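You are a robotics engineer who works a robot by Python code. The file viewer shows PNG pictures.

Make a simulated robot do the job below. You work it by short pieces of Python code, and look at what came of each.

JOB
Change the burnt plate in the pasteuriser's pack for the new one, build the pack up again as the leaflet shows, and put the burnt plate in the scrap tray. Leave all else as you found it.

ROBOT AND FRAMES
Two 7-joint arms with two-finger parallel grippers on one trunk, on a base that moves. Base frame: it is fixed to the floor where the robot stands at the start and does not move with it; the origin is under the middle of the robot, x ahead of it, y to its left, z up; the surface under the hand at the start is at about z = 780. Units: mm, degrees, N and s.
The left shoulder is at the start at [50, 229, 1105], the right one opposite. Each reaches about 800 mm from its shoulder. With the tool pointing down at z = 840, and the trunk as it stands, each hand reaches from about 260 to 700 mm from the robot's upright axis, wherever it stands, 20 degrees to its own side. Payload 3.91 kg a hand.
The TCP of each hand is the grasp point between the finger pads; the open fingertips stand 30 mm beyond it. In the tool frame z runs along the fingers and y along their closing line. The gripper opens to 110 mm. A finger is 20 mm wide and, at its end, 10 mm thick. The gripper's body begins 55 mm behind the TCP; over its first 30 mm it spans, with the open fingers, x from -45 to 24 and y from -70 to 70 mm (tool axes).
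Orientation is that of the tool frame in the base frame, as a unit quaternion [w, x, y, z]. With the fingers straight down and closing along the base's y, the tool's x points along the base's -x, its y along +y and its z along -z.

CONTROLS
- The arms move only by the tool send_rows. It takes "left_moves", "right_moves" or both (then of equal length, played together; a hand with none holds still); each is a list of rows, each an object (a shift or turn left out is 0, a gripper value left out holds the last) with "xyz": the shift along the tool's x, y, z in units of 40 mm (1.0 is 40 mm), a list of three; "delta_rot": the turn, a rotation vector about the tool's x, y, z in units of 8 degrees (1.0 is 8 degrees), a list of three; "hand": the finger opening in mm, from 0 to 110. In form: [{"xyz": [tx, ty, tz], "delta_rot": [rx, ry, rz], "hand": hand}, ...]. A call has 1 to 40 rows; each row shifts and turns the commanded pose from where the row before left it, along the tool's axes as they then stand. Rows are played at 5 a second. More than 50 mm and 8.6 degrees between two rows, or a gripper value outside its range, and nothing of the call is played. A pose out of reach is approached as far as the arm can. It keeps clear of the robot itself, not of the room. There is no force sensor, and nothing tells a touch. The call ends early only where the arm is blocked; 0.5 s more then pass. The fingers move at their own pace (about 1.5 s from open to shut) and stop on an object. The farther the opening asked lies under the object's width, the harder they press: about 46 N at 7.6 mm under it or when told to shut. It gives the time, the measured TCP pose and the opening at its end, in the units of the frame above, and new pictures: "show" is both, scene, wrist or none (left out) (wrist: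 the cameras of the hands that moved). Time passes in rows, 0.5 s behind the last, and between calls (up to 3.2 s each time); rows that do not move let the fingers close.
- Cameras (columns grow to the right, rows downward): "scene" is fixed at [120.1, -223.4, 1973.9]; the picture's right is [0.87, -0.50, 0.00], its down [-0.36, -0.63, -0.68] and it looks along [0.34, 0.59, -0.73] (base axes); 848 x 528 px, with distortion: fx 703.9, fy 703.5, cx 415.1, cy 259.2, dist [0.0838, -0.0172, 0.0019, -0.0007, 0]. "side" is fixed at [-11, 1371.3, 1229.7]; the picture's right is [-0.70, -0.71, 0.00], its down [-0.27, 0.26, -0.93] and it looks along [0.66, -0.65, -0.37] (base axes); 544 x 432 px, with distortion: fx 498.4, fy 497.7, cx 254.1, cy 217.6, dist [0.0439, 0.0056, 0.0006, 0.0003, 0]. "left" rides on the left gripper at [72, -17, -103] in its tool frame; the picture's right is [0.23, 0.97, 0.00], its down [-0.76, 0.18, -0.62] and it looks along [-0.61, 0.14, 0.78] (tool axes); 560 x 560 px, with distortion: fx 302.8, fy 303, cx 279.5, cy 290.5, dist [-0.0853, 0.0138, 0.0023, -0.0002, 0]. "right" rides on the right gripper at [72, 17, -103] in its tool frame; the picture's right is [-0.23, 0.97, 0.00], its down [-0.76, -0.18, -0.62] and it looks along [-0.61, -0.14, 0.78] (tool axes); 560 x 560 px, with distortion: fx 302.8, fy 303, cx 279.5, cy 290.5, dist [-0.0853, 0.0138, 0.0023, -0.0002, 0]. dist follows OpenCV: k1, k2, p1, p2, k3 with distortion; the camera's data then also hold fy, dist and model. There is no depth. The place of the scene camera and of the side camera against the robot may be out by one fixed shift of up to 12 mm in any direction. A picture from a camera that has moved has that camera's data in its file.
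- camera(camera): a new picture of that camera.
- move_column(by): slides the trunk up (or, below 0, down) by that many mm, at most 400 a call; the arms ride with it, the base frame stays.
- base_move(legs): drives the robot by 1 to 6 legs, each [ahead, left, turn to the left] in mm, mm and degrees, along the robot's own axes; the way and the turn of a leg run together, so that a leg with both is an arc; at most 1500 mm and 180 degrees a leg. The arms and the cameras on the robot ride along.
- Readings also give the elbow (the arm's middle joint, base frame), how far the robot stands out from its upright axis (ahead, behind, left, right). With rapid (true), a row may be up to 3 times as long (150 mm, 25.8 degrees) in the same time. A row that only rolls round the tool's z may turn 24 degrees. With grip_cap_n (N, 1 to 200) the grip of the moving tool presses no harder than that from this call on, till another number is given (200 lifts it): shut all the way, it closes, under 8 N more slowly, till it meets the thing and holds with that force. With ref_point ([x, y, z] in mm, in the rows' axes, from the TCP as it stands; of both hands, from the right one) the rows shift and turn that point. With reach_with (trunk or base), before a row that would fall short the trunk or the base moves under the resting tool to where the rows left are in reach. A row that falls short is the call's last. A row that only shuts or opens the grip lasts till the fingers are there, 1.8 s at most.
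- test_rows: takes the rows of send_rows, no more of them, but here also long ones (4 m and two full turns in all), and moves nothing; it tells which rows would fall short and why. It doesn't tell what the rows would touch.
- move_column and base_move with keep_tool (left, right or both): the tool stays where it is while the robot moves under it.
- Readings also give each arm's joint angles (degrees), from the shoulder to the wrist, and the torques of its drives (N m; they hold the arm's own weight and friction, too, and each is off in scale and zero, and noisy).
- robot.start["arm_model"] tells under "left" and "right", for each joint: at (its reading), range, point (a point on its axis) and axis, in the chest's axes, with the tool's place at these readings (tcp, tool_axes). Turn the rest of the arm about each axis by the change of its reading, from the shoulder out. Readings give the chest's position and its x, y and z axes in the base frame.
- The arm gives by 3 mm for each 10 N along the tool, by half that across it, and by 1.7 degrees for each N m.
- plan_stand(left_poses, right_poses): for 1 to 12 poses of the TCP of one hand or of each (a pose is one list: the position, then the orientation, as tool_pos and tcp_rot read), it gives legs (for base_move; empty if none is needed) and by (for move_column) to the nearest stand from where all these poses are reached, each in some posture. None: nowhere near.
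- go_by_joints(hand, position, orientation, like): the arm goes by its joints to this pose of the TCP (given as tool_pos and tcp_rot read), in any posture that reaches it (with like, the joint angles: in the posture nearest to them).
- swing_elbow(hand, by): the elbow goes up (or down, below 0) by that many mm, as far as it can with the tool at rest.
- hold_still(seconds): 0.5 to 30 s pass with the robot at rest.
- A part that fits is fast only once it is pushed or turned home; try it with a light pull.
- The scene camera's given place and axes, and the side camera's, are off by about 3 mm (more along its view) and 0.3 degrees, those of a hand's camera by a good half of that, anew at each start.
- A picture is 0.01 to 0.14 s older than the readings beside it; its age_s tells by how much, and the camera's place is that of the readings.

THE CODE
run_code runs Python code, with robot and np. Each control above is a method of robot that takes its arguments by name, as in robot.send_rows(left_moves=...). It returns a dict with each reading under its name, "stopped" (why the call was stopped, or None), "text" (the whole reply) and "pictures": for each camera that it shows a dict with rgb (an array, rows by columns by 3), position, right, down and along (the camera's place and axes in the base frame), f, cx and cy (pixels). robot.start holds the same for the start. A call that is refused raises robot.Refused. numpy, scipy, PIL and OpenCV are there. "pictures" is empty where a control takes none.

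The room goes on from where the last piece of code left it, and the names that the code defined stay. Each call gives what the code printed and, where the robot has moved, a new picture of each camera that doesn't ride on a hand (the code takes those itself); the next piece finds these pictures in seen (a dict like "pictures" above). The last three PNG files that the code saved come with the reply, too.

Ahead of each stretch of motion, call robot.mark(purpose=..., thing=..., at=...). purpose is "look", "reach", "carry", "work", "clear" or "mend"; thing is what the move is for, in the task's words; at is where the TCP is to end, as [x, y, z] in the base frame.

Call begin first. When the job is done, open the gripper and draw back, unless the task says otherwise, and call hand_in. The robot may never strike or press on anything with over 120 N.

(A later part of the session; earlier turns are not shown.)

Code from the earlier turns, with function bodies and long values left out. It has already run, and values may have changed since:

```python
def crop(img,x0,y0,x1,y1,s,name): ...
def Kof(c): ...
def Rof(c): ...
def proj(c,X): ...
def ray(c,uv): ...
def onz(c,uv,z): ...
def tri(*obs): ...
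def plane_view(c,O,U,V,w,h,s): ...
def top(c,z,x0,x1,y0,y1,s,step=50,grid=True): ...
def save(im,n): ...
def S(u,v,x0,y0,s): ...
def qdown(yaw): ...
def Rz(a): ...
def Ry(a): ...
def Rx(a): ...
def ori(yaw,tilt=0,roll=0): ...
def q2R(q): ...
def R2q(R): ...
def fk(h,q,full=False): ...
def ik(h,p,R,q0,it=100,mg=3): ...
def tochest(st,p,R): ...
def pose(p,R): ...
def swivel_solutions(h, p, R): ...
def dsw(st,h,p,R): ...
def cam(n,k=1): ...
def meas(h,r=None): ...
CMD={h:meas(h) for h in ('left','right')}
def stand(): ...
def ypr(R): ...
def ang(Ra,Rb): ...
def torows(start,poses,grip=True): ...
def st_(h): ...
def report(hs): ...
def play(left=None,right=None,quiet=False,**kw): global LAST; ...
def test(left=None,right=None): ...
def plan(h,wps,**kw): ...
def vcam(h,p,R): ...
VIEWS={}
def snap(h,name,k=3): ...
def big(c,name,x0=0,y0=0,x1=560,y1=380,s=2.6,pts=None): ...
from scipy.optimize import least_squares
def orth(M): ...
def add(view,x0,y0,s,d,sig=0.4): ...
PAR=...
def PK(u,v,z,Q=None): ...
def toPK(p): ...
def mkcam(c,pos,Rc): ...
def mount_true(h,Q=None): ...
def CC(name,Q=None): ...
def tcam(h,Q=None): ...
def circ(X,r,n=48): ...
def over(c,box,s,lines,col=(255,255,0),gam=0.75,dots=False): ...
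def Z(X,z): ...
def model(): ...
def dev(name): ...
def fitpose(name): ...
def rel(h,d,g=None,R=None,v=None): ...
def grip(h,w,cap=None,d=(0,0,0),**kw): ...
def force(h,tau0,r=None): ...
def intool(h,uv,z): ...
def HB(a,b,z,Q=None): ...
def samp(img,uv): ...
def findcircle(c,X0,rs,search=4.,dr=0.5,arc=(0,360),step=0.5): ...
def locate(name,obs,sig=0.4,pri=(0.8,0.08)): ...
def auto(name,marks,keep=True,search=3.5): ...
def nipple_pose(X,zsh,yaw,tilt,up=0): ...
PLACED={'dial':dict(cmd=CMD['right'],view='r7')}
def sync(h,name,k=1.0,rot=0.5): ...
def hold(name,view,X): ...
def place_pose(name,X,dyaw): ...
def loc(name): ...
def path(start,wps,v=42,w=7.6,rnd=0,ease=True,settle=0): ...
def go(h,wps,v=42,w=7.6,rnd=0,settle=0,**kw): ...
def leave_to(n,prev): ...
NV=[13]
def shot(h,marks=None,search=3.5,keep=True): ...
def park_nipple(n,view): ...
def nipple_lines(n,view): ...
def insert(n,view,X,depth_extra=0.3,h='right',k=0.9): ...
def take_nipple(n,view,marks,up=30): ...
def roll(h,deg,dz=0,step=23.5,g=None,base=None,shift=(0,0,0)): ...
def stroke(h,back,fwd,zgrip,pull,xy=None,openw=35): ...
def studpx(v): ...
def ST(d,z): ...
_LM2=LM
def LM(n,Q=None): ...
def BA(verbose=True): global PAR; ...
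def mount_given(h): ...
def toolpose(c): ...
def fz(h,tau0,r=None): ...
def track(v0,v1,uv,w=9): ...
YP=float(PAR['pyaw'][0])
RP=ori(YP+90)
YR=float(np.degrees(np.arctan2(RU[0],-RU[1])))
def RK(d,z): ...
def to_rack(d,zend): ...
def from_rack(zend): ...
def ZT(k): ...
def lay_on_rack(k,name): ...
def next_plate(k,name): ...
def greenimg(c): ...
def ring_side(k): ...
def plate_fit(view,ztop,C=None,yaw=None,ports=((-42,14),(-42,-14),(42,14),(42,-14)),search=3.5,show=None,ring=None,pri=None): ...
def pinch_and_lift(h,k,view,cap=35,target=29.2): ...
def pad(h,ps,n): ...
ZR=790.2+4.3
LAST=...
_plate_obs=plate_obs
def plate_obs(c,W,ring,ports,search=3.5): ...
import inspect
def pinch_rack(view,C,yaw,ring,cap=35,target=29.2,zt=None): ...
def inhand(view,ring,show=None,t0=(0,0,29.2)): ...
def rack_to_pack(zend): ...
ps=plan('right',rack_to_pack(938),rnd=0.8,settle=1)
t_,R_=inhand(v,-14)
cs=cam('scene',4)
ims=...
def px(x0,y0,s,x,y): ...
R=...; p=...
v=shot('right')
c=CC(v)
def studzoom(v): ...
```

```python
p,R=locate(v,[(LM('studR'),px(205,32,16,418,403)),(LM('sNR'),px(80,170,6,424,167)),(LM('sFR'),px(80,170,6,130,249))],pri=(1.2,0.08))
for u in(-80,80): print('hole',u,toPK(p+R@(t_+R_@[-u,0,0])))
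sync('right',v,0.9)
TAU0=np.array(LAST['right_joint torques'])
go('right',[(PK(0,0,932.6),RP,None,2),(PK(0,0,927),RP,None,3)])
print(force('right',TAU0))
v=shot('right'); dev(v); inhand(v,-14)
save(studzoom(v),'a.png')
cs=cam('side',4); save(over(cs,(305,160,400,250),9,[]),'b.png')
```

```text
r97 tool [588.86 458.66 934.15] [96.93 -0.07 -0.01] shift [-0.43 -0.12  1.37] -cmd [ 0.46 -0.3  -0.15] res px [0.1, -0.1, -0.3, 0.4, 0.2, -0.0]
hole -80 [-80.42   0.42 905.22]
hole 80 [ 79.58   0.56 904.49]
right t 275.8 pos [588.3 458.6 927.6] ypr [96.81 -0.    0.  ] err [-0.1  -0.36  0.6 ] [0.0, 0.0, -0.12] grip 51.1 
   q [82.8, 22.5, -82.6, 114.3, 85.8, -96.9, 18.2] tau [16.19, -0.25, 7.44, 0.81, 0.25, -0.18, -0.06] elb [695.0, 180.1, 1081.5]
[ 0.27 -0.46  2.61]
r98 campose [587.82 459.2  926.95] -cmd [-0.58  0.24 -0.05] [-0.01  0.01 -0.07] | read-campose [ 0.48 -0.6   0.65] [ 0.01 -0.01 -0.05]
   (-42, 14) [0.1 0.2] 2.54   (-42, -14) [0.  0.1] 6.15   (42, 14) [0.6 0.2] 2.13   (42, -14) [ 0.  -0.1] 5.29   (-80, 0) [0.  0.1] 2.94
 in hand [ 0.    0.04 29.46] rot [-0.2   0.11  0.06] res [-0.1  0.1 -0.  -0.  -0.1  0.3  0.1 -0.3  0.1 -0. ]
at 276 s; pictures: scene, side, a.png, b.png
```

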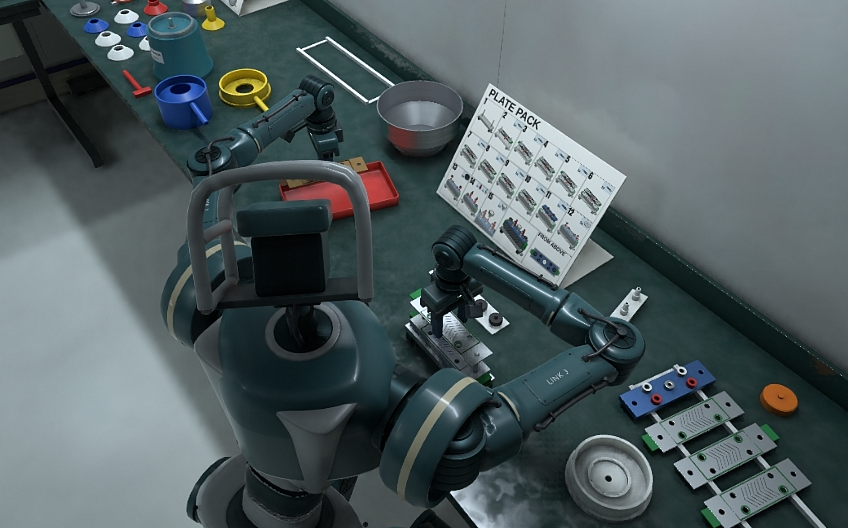

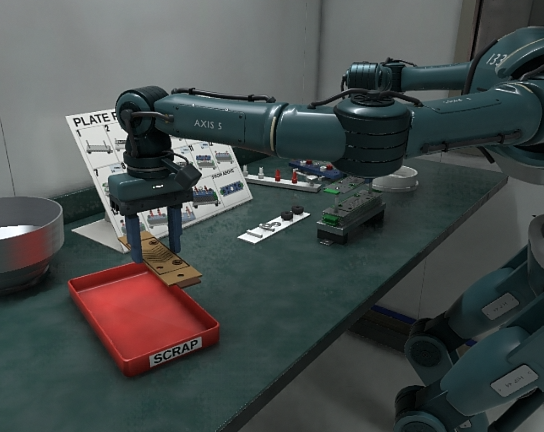

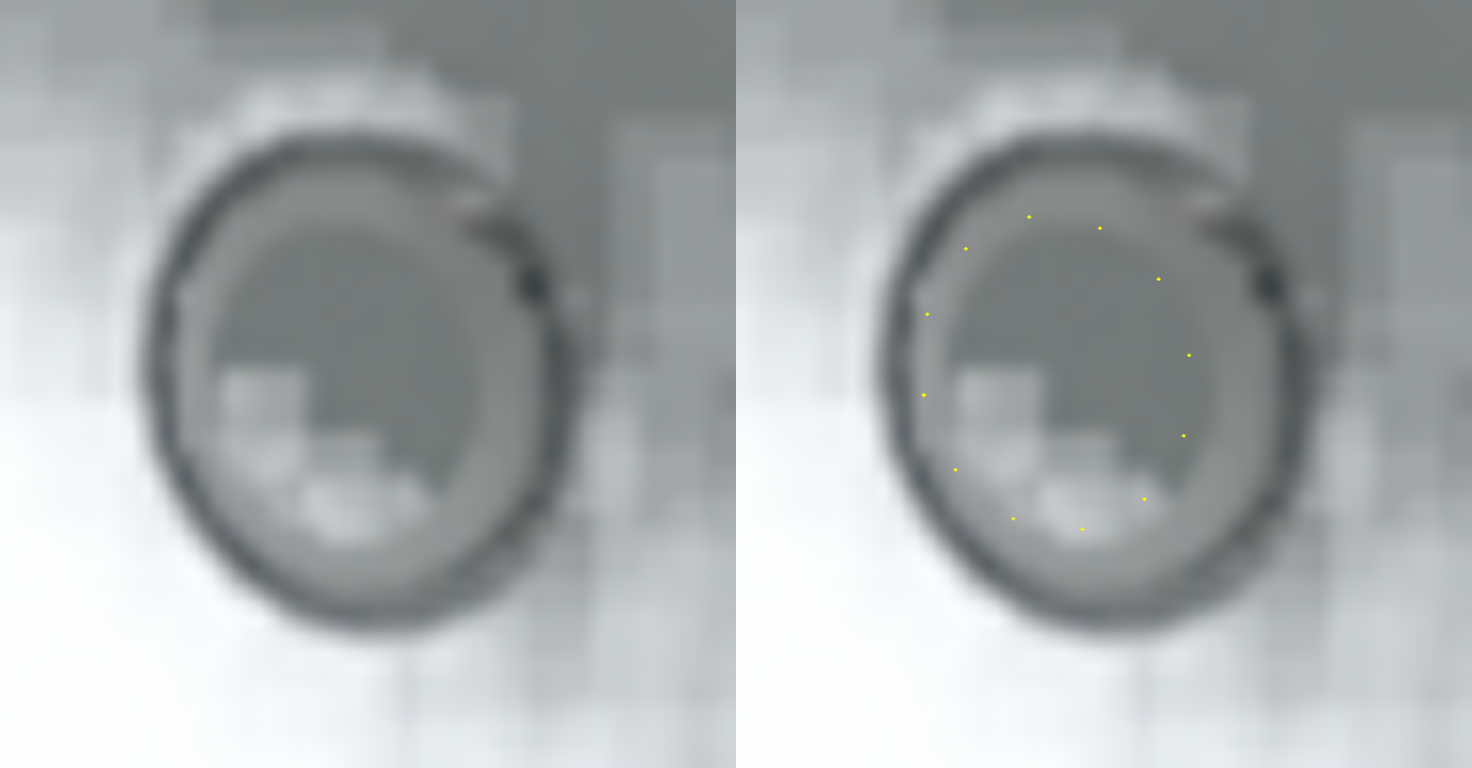

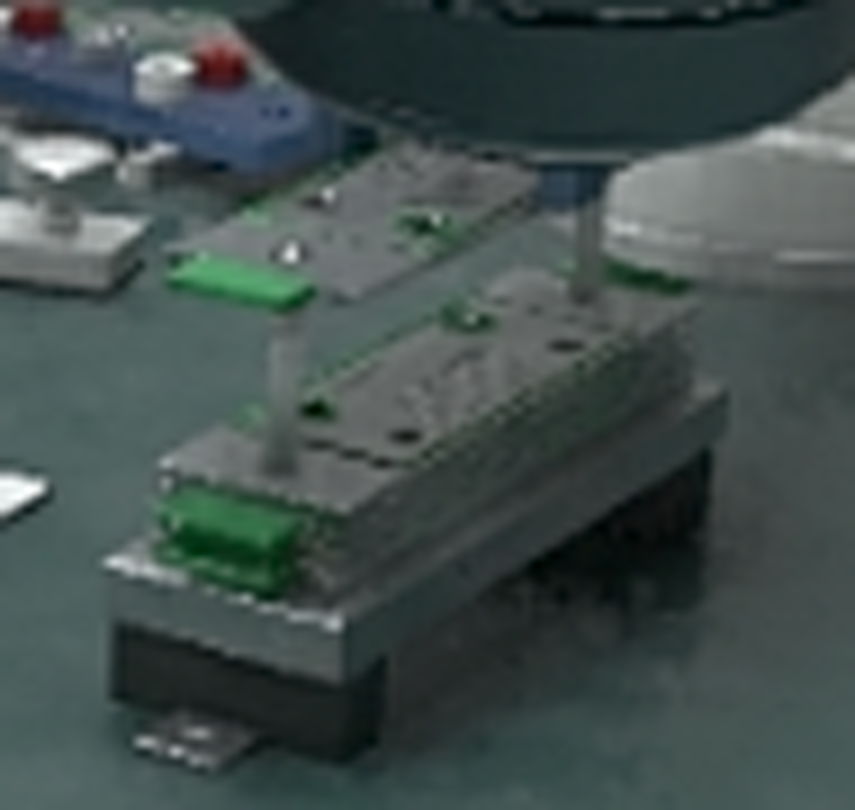

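```python
STUDPX={'r96':px(205,32,16,312,377),'r97':px(205,32,16,418,403),'r98':px(205,32,16,345,385)}
TAU0=np.array(LAST['right_joint torques'])
go('right',[(PK(0,0,ZT(6)+29.3-0.2),RP)],v=8)
print(force('right',TAU0))
v=shot('right'); dev(v); inhand(v,-14); plate_fit(v,ZT(6))
save(over(VIEWS[v],(100,0,460,350),3,[],gam=.9),'a.png')
cs=cam('side',4); save(over(cs,(305,160,400,250),9,[]),'b.png')
```

```text
right t 277.6 pos [589.3 460.5 876.5] ypr [96.89 -0.17 -0.15] err [0.9  1.54 0.9 ] [-0.15, -0.17, -0.04] grip 51.1 
   q [78.0, 22.6, -86.9, 113.2, 79.2, -93.0, 17.1] tau [12.17, -0.15, 5.44, 0.58, -0.07, 0.55, -0.1] elb [690.0, 179.2, 1055.3]
[ -0.91   2.4  -10.77]
r99 campose [588.29 459.85 876.83] -cmd [-0.11  0.89  1.23] [-0.19 -0.04 -0.21] | read-campose [ 1.01  0.65 -0.33] [ 0.04 -0.13  0.17]
   (-42, 14) [0.1 0.1] 3.39   (-42, -14) [0.  0.1] 6.24   (42, 14) [0.3 0. ] 2.86   (42, -14) [-0.3 -0.1] 4.92   (-80, 0) [ 0.1 -0. ] 1.54
 in hand [ 0.08  0.01 29.09] rot [-0.2   0.05  0.06] res [-0.1  0.1 -0.1 -0.   0.   0.3  0.  -0.4  0.2 -0. ]
   (-42, 14) [-0.1  0.9] 3.34   (-42, -14) [-0.3  1.2] 6.14   (42, 14) [0.3 1.3] 2.87   (42, -14) [0.1 2. ] 4.91
r99 tool [588.35 458.97 876.05] [96.94 -0.21 -0.05] shift [-0.45 -1.2  -0.62] -cmd [-0.05  0.01  0.45] res px [-0.0, 0.3, -0.2, -0.2, 0.2, 0.3, 0.1, -0.5]
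  plate centre in tool [-0.09 -0.03 29.55]
at 278 s; pictures: scene, side, a.png, b.png
```

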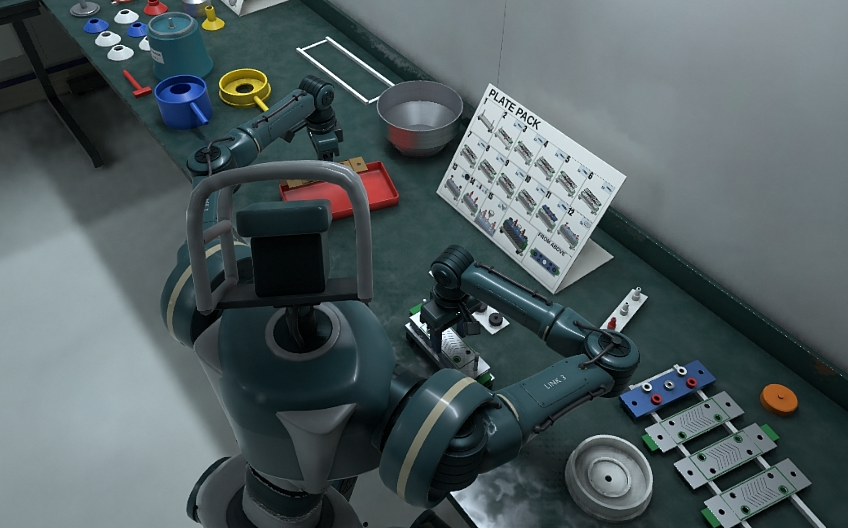

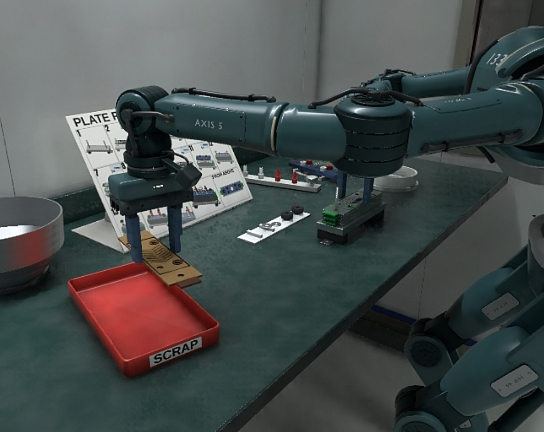

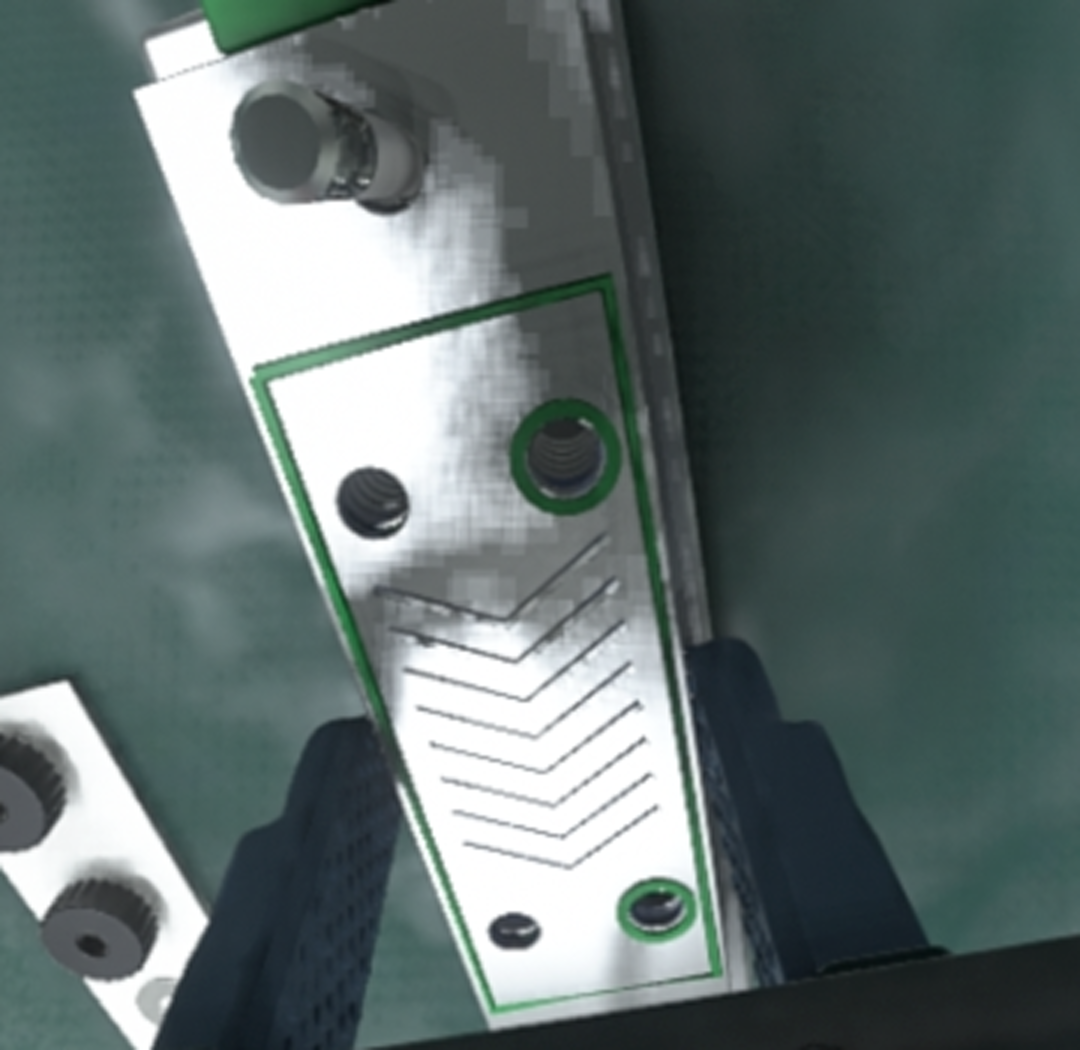

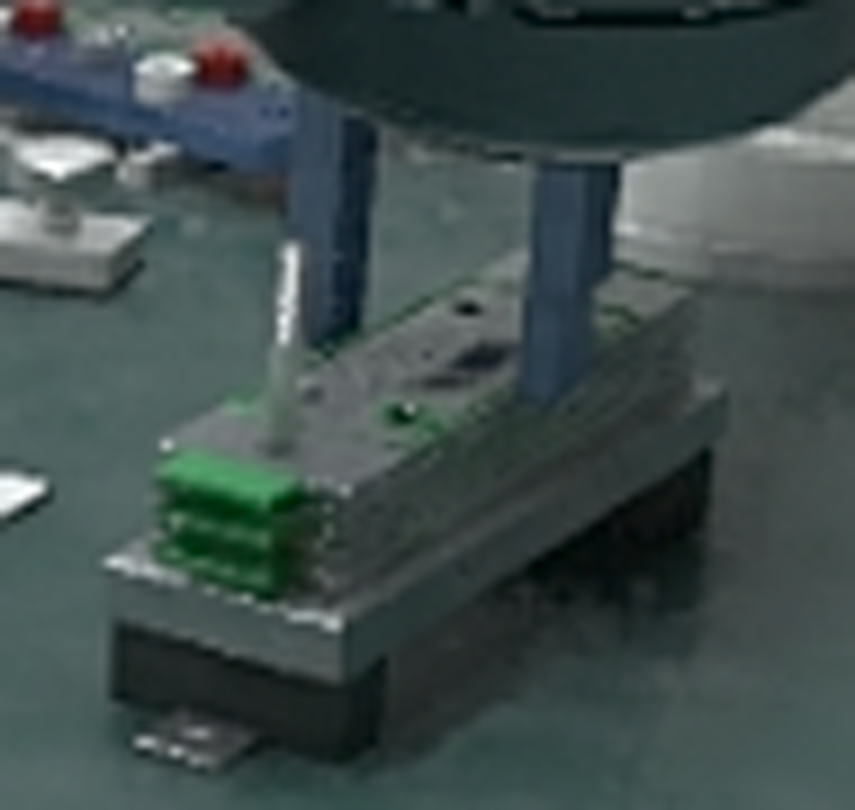

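```python
def plate_world(view,C,yaw,ring,zt=None):
    zt=zt or ZR; c=VIEWS[view]; p0,R0=toolpose(c); p0=(p0+c['tcp'][0])/2; t,M=mount_true(c['hand']); cc=mkcam(c,p0+R0@t,M@R0.T)
    W=lambda u,v_:np.array([C[0],C[1],zt])+Rz(yaw)@[v_,u,0]
    ports=((-42,14),(-42,-14),(42,14),(42,-14)); obs=_plate_obs(cc,W,ring,ports,4.5)
    def res(e): return np.r_[((proj(cc,[np.array([e[0],e[1],o[0][2]+e[3]])+Rz(e[2])@[v_,u,0] for (u,v_),o in zip(ports,obs)])-[o[1] for o in obs])/0.3).ravel(),e[3]/0.8]
    s=least_squares(res,[C[0],C[1],yaw,0],loss='soft_l1',f_scale=2); print('plate',s.x,(s.fun[:8]*.3).round(1)); return np.array([s.x[0],s.x[1],0]),s.x[2]
CENT={}
for k in(7,8,9): CENT[k]=plate_world(PLACED[k]['view'],PLACED[k]['read'][0],YR-90,ring_side(k))
def pack_to_rack(C,yaw,zend,g=62):
    return [(Z(CMD['right'][0],915),None,None,22),(Z(CMD['right'][0],945),None,g,30),(Z(PK(-40,110,0),950),ori(YP+55),g),(Z(C,895)+[-15,15,0],ori(yaw+4),g),(Z(C,865),ori(yaw),g),(Z(C,zend),ori(yaw),g,20)]
robot.mark(purpose='clear',thing='new plate',at=list(PK(0,0,945)))
grip('right',60,quiet=True)
C,yw=CENT[7]
robot.mark(purpose='reach',thing='plate 7',at=list(Z(C,ZR+29.3)))
go('right',pack_to_rack(C,yw+90,ZR+46),rnd=0.8,settle=1)
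v=shot('right'); plate_fit(v,ZR,C=C,yaw=yw,ring=14,show='a.png')
cs=cam('side',4); save(over(cs,(305,160,400,250),9,[]),'b.png')
```

```text
(-42, 14) [ 1.1 -0.6] 5.79   (-42, -14) [ 0.8 -0.4] 3.64   (42, 14) [ 0.8 -0.2] 4.59   (42, -14) [ 0.4 -0.2] 2.41
plate [902.8  -40.3  -93.61  -0.36] [ 0.2 -0.4 -0.3  0.2  0.1 -0.1  0.1  0.3]
   (-42, 14) [ 0.7 -0.4] 3.31   (-42, -14) [ 1.  -0.4] 6.01   (42, 14) [ 0.5 -0.3] 2.07   (42, -14) [ 1.2 -0.5] 4.75
plate [909.04  35.78 -93.91   0.04] [ 0.2  0.3 -0.  -0.3 -0.1  0.5 -0.1 -0.4]
   (-42, 14) [-0.4 -0.5] 5.87   (-42, -14) [-0.6 -0.1] 3.36   (42, 14) [ 0.1 -0.4] 4.74   (42, -14) [-0.5  0. ] 2.56
plate [913.14 111.77 -93.7    0.59] [ 0.2 -0.3 -0.3  0.2  0.2 -0.3 -0.   0.4]
right t 283.3 pos [902.  -39.3 840.3] ypr [-3.78 -0.    0.  ] err [-0.8  1.  -0.2] [0.0, 0.0, -0.18] grip 62.2 
   q [69.1, 71.5, -75.9, 56.8, 87.8, -81.6, 12.2] tau [11.61, 4.6, 6.45, 0.98, 0.15, 0.14, -0.06] elb [607.4, -66.1, 1075.9]
   (-42, 14) [0. 0.] 5.59   (-42, -14) [-0.1  0.5] 3.62   (42, 14) [ 0.4 -0.4] 4.57   (42, -14) [0.2 0. ] 2.42
r100 tool [903.   -40.45 840.48] [-3.58 -0.03  0.12] shift [ 0.62 -0.67 -0.32] -cmd [ 0.19 -0.15 -0.02] res px [0.0, -0.3, -0.6, 0.3, 0.4, -0.2, 0.1, 0.2]
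  plate centre in tool [ 0.18  0.03 45.98]
at 283 s; pictures: scene, side, a.png, b.png
```

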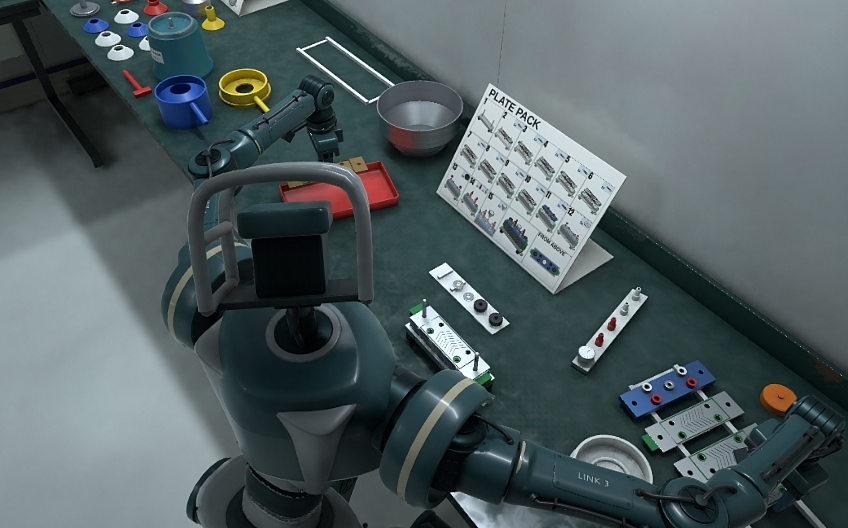

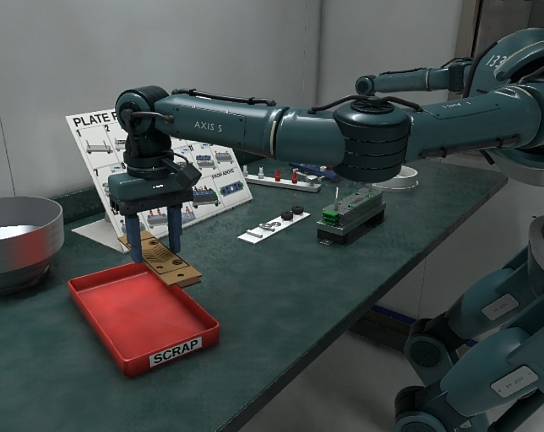

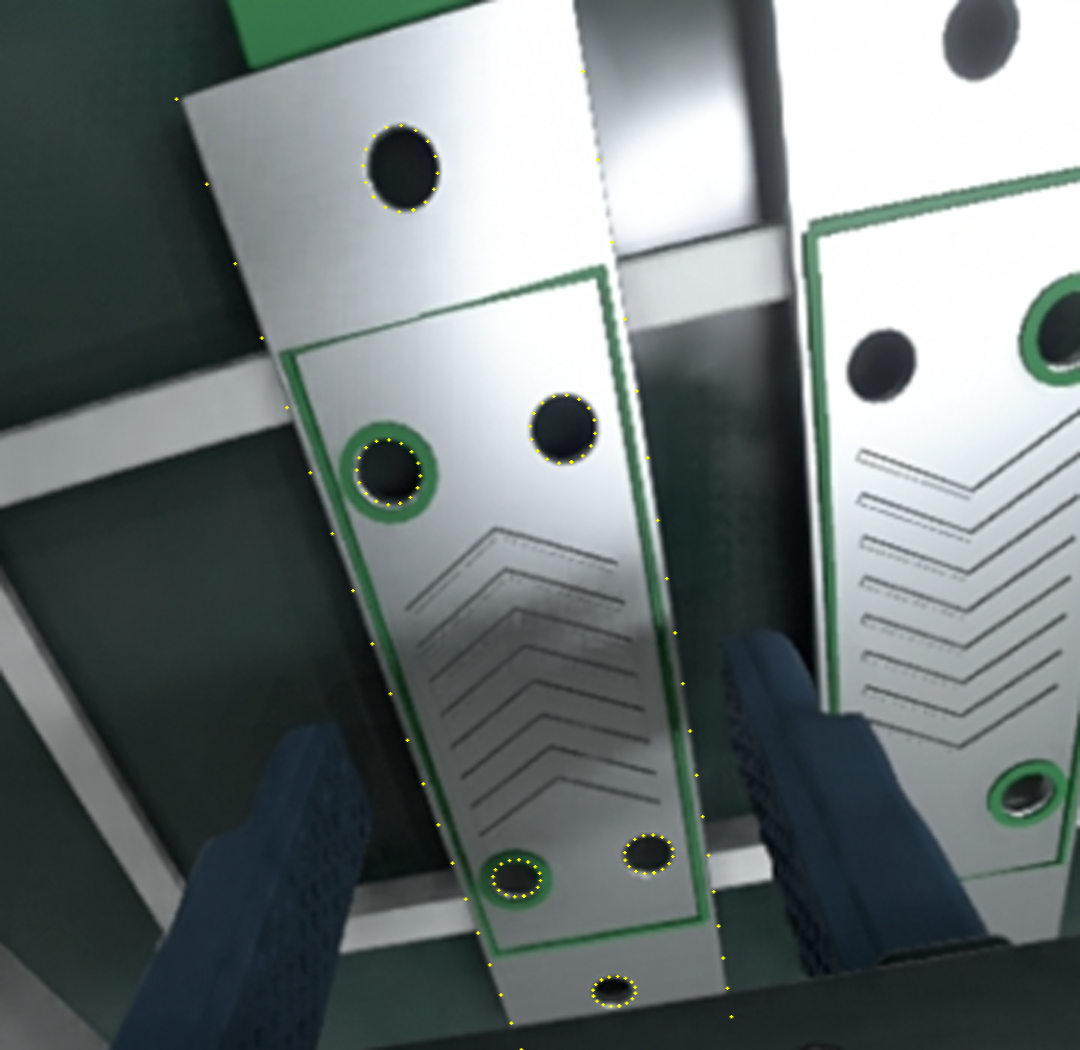

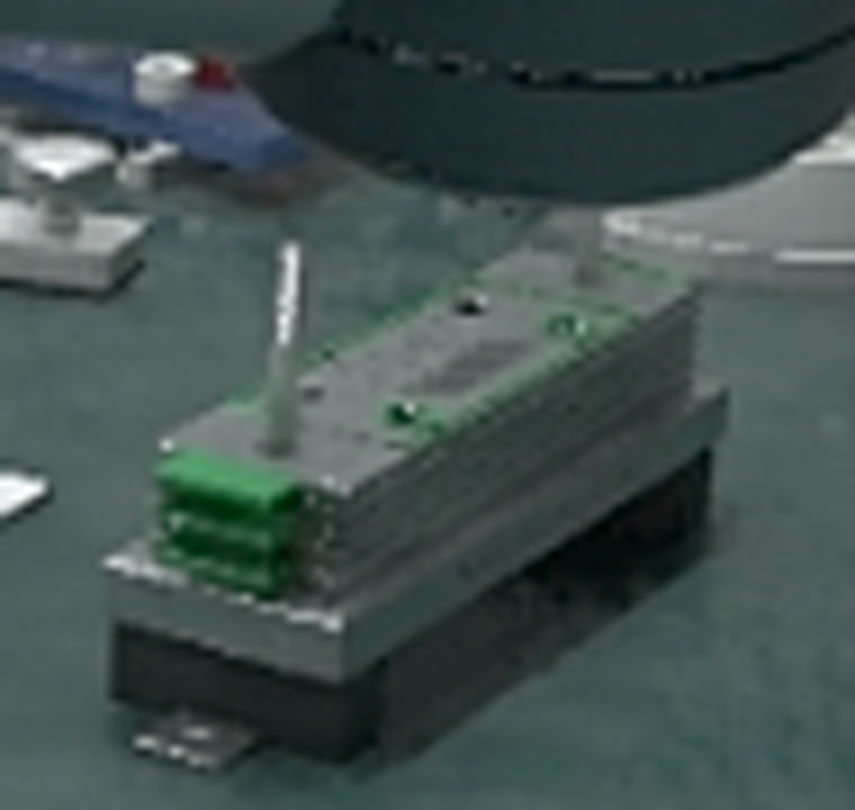

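```python
def take_and_hover(k,view,name):
    C,yw=CENT[k]; ring=ring_side(k)
    sync('right',view,0.85)
    go('right',[(Z(C,ZR+29.3+0.4),ori(yw+90),61)],v=6,quiet=True)
    v=shot('right'); plate_fit(v,ZR,C=C,yaw=yw,ring=ring)
    va=pinch_rack(v,C,yw,ring); t,R=inhand(va,ring)
    assert abs(t[2]-29.3)<1.0 and 49<LAST['right_grip_width']<53
    robot.mark(purpose='carry',thing=name,at=list(PK(0,0,ZT(k)+29.2)))
    go('right',rack_to_pack(938),rnd=0.8,settle=1)
    v=shot('right'); dev(v); t,R=inhand(v,ring)
    save(studzoom(v),'a.png'); save(over(CC(v),(80,170,220,330),6,[[LM(n)] for n in ('sNR','sFR')],gam=.8),'b.png')
    return v,t,R
# landmarks by the pack for the hover: holes of the two nuts on the strip
def nutholes(view,cc=None,X0=None):
    cc=cc or CC(view); out=[]
    for X in X0:
        Xf,s=findcircle(cc,X,[(3.9,1)],4.5); out.append(Xf); print('  nut',Xf,round(s,2))
    return out
NZ=797.6
g=[onz(VIEWS['r97']['cc'],px(80,170,6,*a),NZ) for a in((287,383),(442,634))]; g=[np.ravel(a) for a in g]
for n in('r96','r97'): NH=nutholes(n,VIEWS[n]['cc'],g)
v,t_,R_=take_and_hover(7,v,'plate 7')
```

```text
nut [729.53 492.47 797.6 ] 1.48
  nut [721.66 540.34 797.6 ] 1.46
  nut [729.13 492.97 797.6 ] 1.41
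  nut [721.66 540.34 797.6 ] 1.5
   (-42, 14) [ 1.6 -0.9] 5.84   (-42, -14) [ 1.6 -0.5] 3.67   (42, 14) [ 1.9 -1.4] 4.75   (42, -14) [ 1.5 -1.1] 2.39
r101 tool [903.06 -40.27 823.96] [-3.59  0.08  0.04] shift [-0.7   0.14 -0.17] -cmd [ 0.25  0.03 -0.24] res px [0.0, -0.2, -0.6, 0.2, 0.4, -0.3, 0.3, 0.4]
  plate centre in tool [ 0.29 -0.06 29.46]
corr (tool) [ 0.25 -0.05  0.26]
width 51.2
   (-42, 14) [ 1.7 -1. ] 5.83   (-42, -14) [ 1.6 -0.5] 3.62   (42, 14) [ 2.  -1.4] 4.76   (42, -14) [ 1.7 -1.1] 2.42
r102 tool [903.13 -40.29 823.68] [-3.61  0.07  0.02] shift [-0.72  0.08 -0.34] -cmd [ 0.33  0.01 -0.52] res px [0.0, -0.4, -0.7, 0.3, 0.4, -0.2, 0.3, 0.3]
  plate centre in tool [ 0.36 -0.04 29.18]
   (-42, 14) [ 0.2 -0.1] 5.86   (-42, -14) [0.3 0.2] 3.63   (42, 14) [ 0.3 -0.3] 4.76   (42, -14) [ 0.6 -0.1] 2.41   (-80, 0) [0.3 0.4] 3.42
 in hand [ 0.31 -0.01 29.15] rot [0.23 0.23 0.25] res [ 0.4 -0.3 -0.   0.2  0.2 -0.2 -0.1  0.3 -0.3  0. ]
right t 290.6 pos [588.4 458.6 936.6] ypr [97.06 -0.08  0.09] err [ 0.   -0.36 -1.4 ] [-0.09, 0.08, 0.13] grip 51.2 
   q [85.2, 22.4, -81.5, 114.3, 88.7, -97.8, 18.4] tau [15.41, -0.09, 7.05, 0.56, 0.16, -0.06, -0.02] elb [695.3, 183.6, 1086.8]
r103 campose [587.62 458.32 938.12] -cmd [-0.78 -0.64  0.12] [ 0.05  0.07 -0.  ] | read-campose [ 0.78  0.28 -1.52] [-0.14  0.    0.13]
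   (-42, 14) [0.1 0.1] 6.29   (-42, -14) [ 0.3 -0.4] 0.98   (42, 14) [ 0.3 -0.2] 5.08   (42, -14) [ 1.  -0.2] 1.77   (-80, 0) [0.2 0.3] 2.7
 in hand [ 0.17 -0.12 29.6 ] rot [0.27 0.13 0.18] res [-0.2 -0.4  1.  -0.  -0.  -0.4  0.   0.5 -0.3  0.3]
at 291 s; pictures: scene, side, a.png, b.png
```

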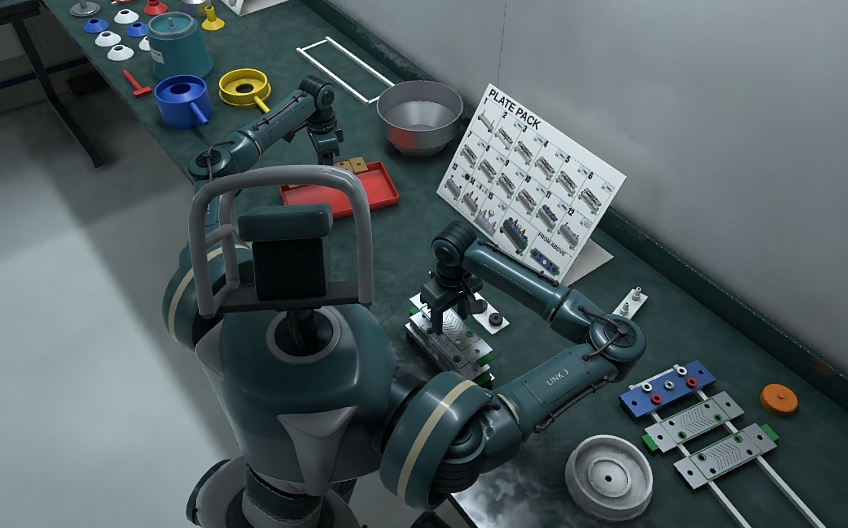

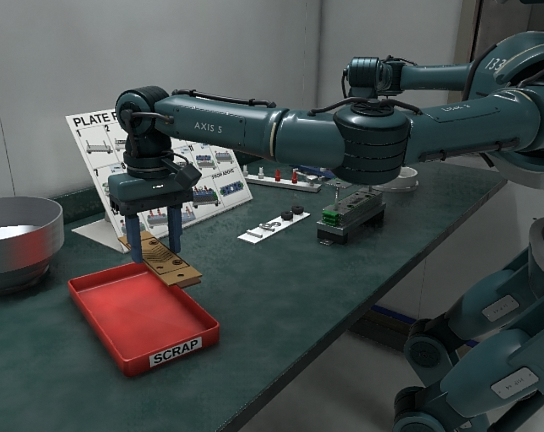

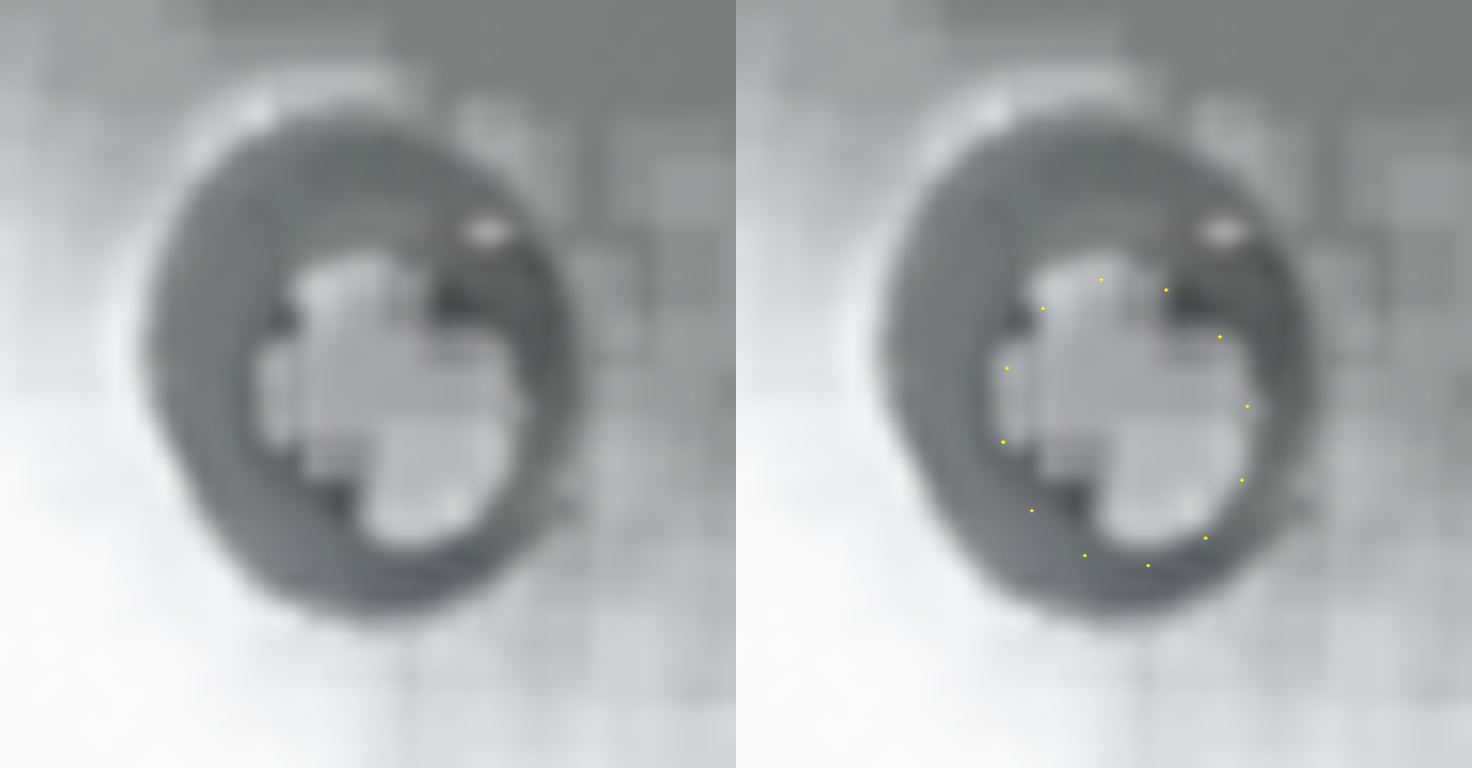

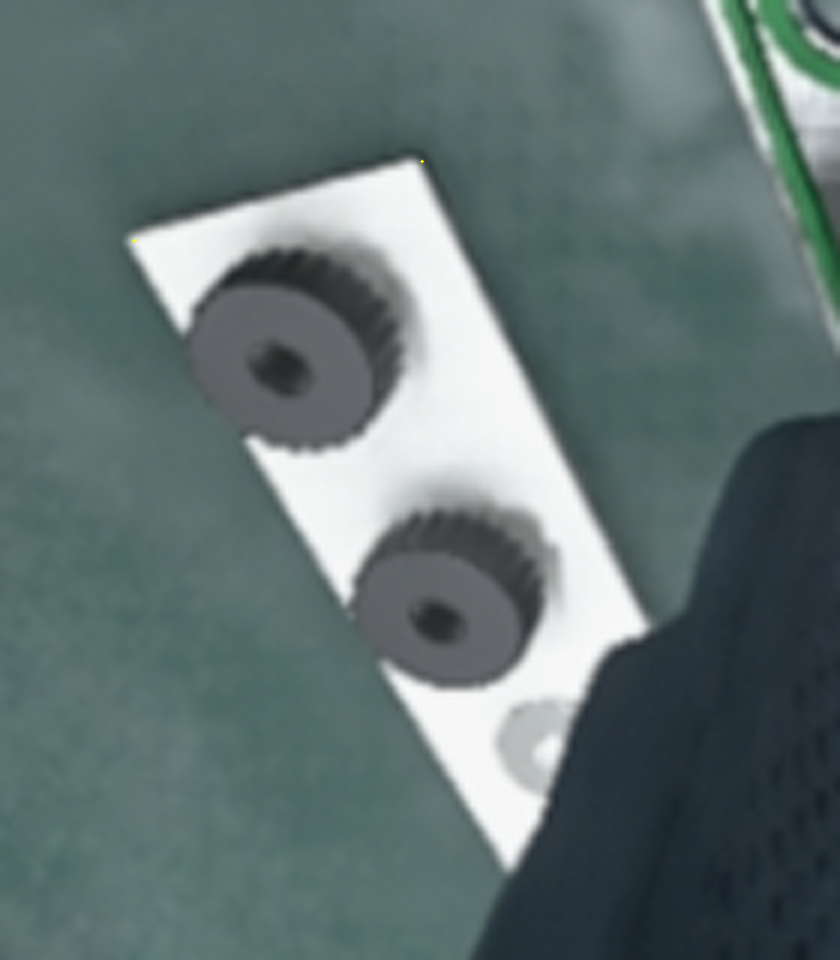

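```python
def hover_fit(v,stud,t,R_):
    cc=CC(v); nh=nutholes(v,cc,NH)
    obs=[(LM('studR'),px(205,32,16,*stud))]*2+[(a,proj(cc,b)[0]) for a,b in zip(NH,nh)]
    p,R=locate(v,obs,pri=(1.2,0.08)); es=[]
    for u in(-80,80): e=toPK(p+R@(t+R_@[-u,0,0]))-[u,0,0]; es.append(e); print('hole',u,e)
    return p,R,es
def thread(k,v,t,R_,ring,first=927.,kk=0.9):
    p,R=VIEWS[v]['fit']; e=p+R@t-PK(0,0,0); print('centre off',e[:2],'z',p[2])
    tau=np.array(LAST['right_joint torques']); c0=CMD['right'][0].copy(); dz=p[2]-c0[2]; xy=c0[:2]-kk*e[:2]
    go('right',[(Z(xy,934-dz),None,None,3),(Z(xy,first-dz),None,None,3.5)])
    F=force('right',tau); v2=shot('right'); dev(v2); t2,R2=inhand(v2,ring); print('F',F); save(studzoom(v2),'a.png')
    cs=cam('side',4); save(over(cs,(305,160,400,250),9,[]),'c.png')
    return F,t2,R2,v2
def slide_down(k,ring,t):
    tau=np.array(LAST['right_joint torques']); z=(LAST['right_tool_pos'][2]+toolpose(VIEWS['r%d'%NV[0]])[0][2])/2
    go('right',[rel('right',(0,0,ZT(k)+t[2]+0.4-z))],v=8)
    F=force('right',tau); print('F',F)
    v=shot('right'); dev(v); plate_fit(v,ZT(k))
    save(over(VIEWS[v],(100,0,460,350),3,[],gam=.9),'a.png')
    cs=cam('side',4); save(over(cs,(305,160,400,250),9,[]),'b.png'); return F,v
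p,R,es=hover_fit(v,(388,400),t_,R_)
F,t2,R2,v=thread(7,v,t_,R_,14)
if F[2]>-4 and abs(t2[2]-t_[2])<0.8: F,v=slide_down(7,14,t2)
```

```text
nut [729.93 492.57 797.6 ] 1.43
  nut [722.76 540.24 797.6 ] 1.41
r103 tool [587.71 458.77 937.18] [97.01  0.08  0.11] shift [-0.3   0.31 -0.19] -cmd [-0.69 -0.19 -0.82] res px [-0.1, -0.0, -0.1, -0.0, 0.2, 0.2, 0.4, 0.0]
hole -80 [ -0.23  -0.8  907.65]
hole 80 [ -0.23  -0.49 907.51]
centre off [-0.61 -0.31] z 937.176340005475
right t 291.9 pos [589.8 458.6 926.4] ypr [96.97 -0.08  0.09] err [ 0.85 -0.63 -1.42] [-0.09, 0.08, 0.04] grip 51.2 
   q [84.2, 22.4, -82.4, 114.0, 87.3, -97.0, 18.1] tau [15.03, -0.15, 7.19, 1.12, 0.1, -0.04, 0.01] elb [698.3, 178.8, 1083.9]
r104 campose [588.11 458.78 927.53] -cmd [-0.84 -0.45 -0.3 ] [0.13 0.06 0.17] | read-campose [ 1.69 -0.18 -1.13] [-0.21  0.02 -0.13]
   (-42, 14) [0.2 0.1] 6.35   (-42, -14) [ 0.4 -0.4] 1.29   (42, 14) [ 0.3 -0.1] 5.08   (42, -14) [ 0.9 -0.2] 1.97   (-80, 0) [0.3 0.4] 2.74
 in hand [ 0.27 -0.06 29.49] rot [0.25 0.07 0.18] res [-0.1 -0.4  1.2 -0.  -0.2 -0.3  0.1  0.4 -0.5  0.3]
F [-1.05 -0.63  0.17]
right t 293.8 pos [588.3 458.4 881.4] ypr [96.97 -0.09 -0.08] err [-0.65 -0.83 -0.85] [-0.08, -0.09, 0.04] grip 51.2 
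   q [79.7, 22.8, -86.3, 113.9, 81.2, -93.5, 17.5] tau [13.71, -0.41, 6.13, 0.77, 0.08, 0.05, -0.07] elb [694.2, 176.3, 1056.5]
F [-0.17  1.26 -4.47]
r105 campose [586.78 459.01 880.8 ] -cmd [-2.18 -0.23 -1.45] [ 0.09 -0.1   0.12] | read-campose [ 1.52 -0.61  0.6 ] [-0.16  0.02 -0.08]
   (-42, 14) [-1.5  0. ] 6.34   (-42, -14) [-1.4 -0.4] 1.49   (42, 14) [-1.4  0.1] 4.79   (42, -14) [-1.4 -0.3] 2.96
r105 tool [588.22 459.18 880.81] [97.03  0.06 -0.09] shift [ 0.69  0.48 -0.29] -cmd [-0.73 -0.05 -1.44] res px [-0.2, -0.4, 0.1, 0.6, 0.0, -0.3, 0.1, 0.2]
  plate centre in tool [ 0.27 -0.1  29.31]
at 294 s; pictures: scene, side, c.png, a.png, b.png
```

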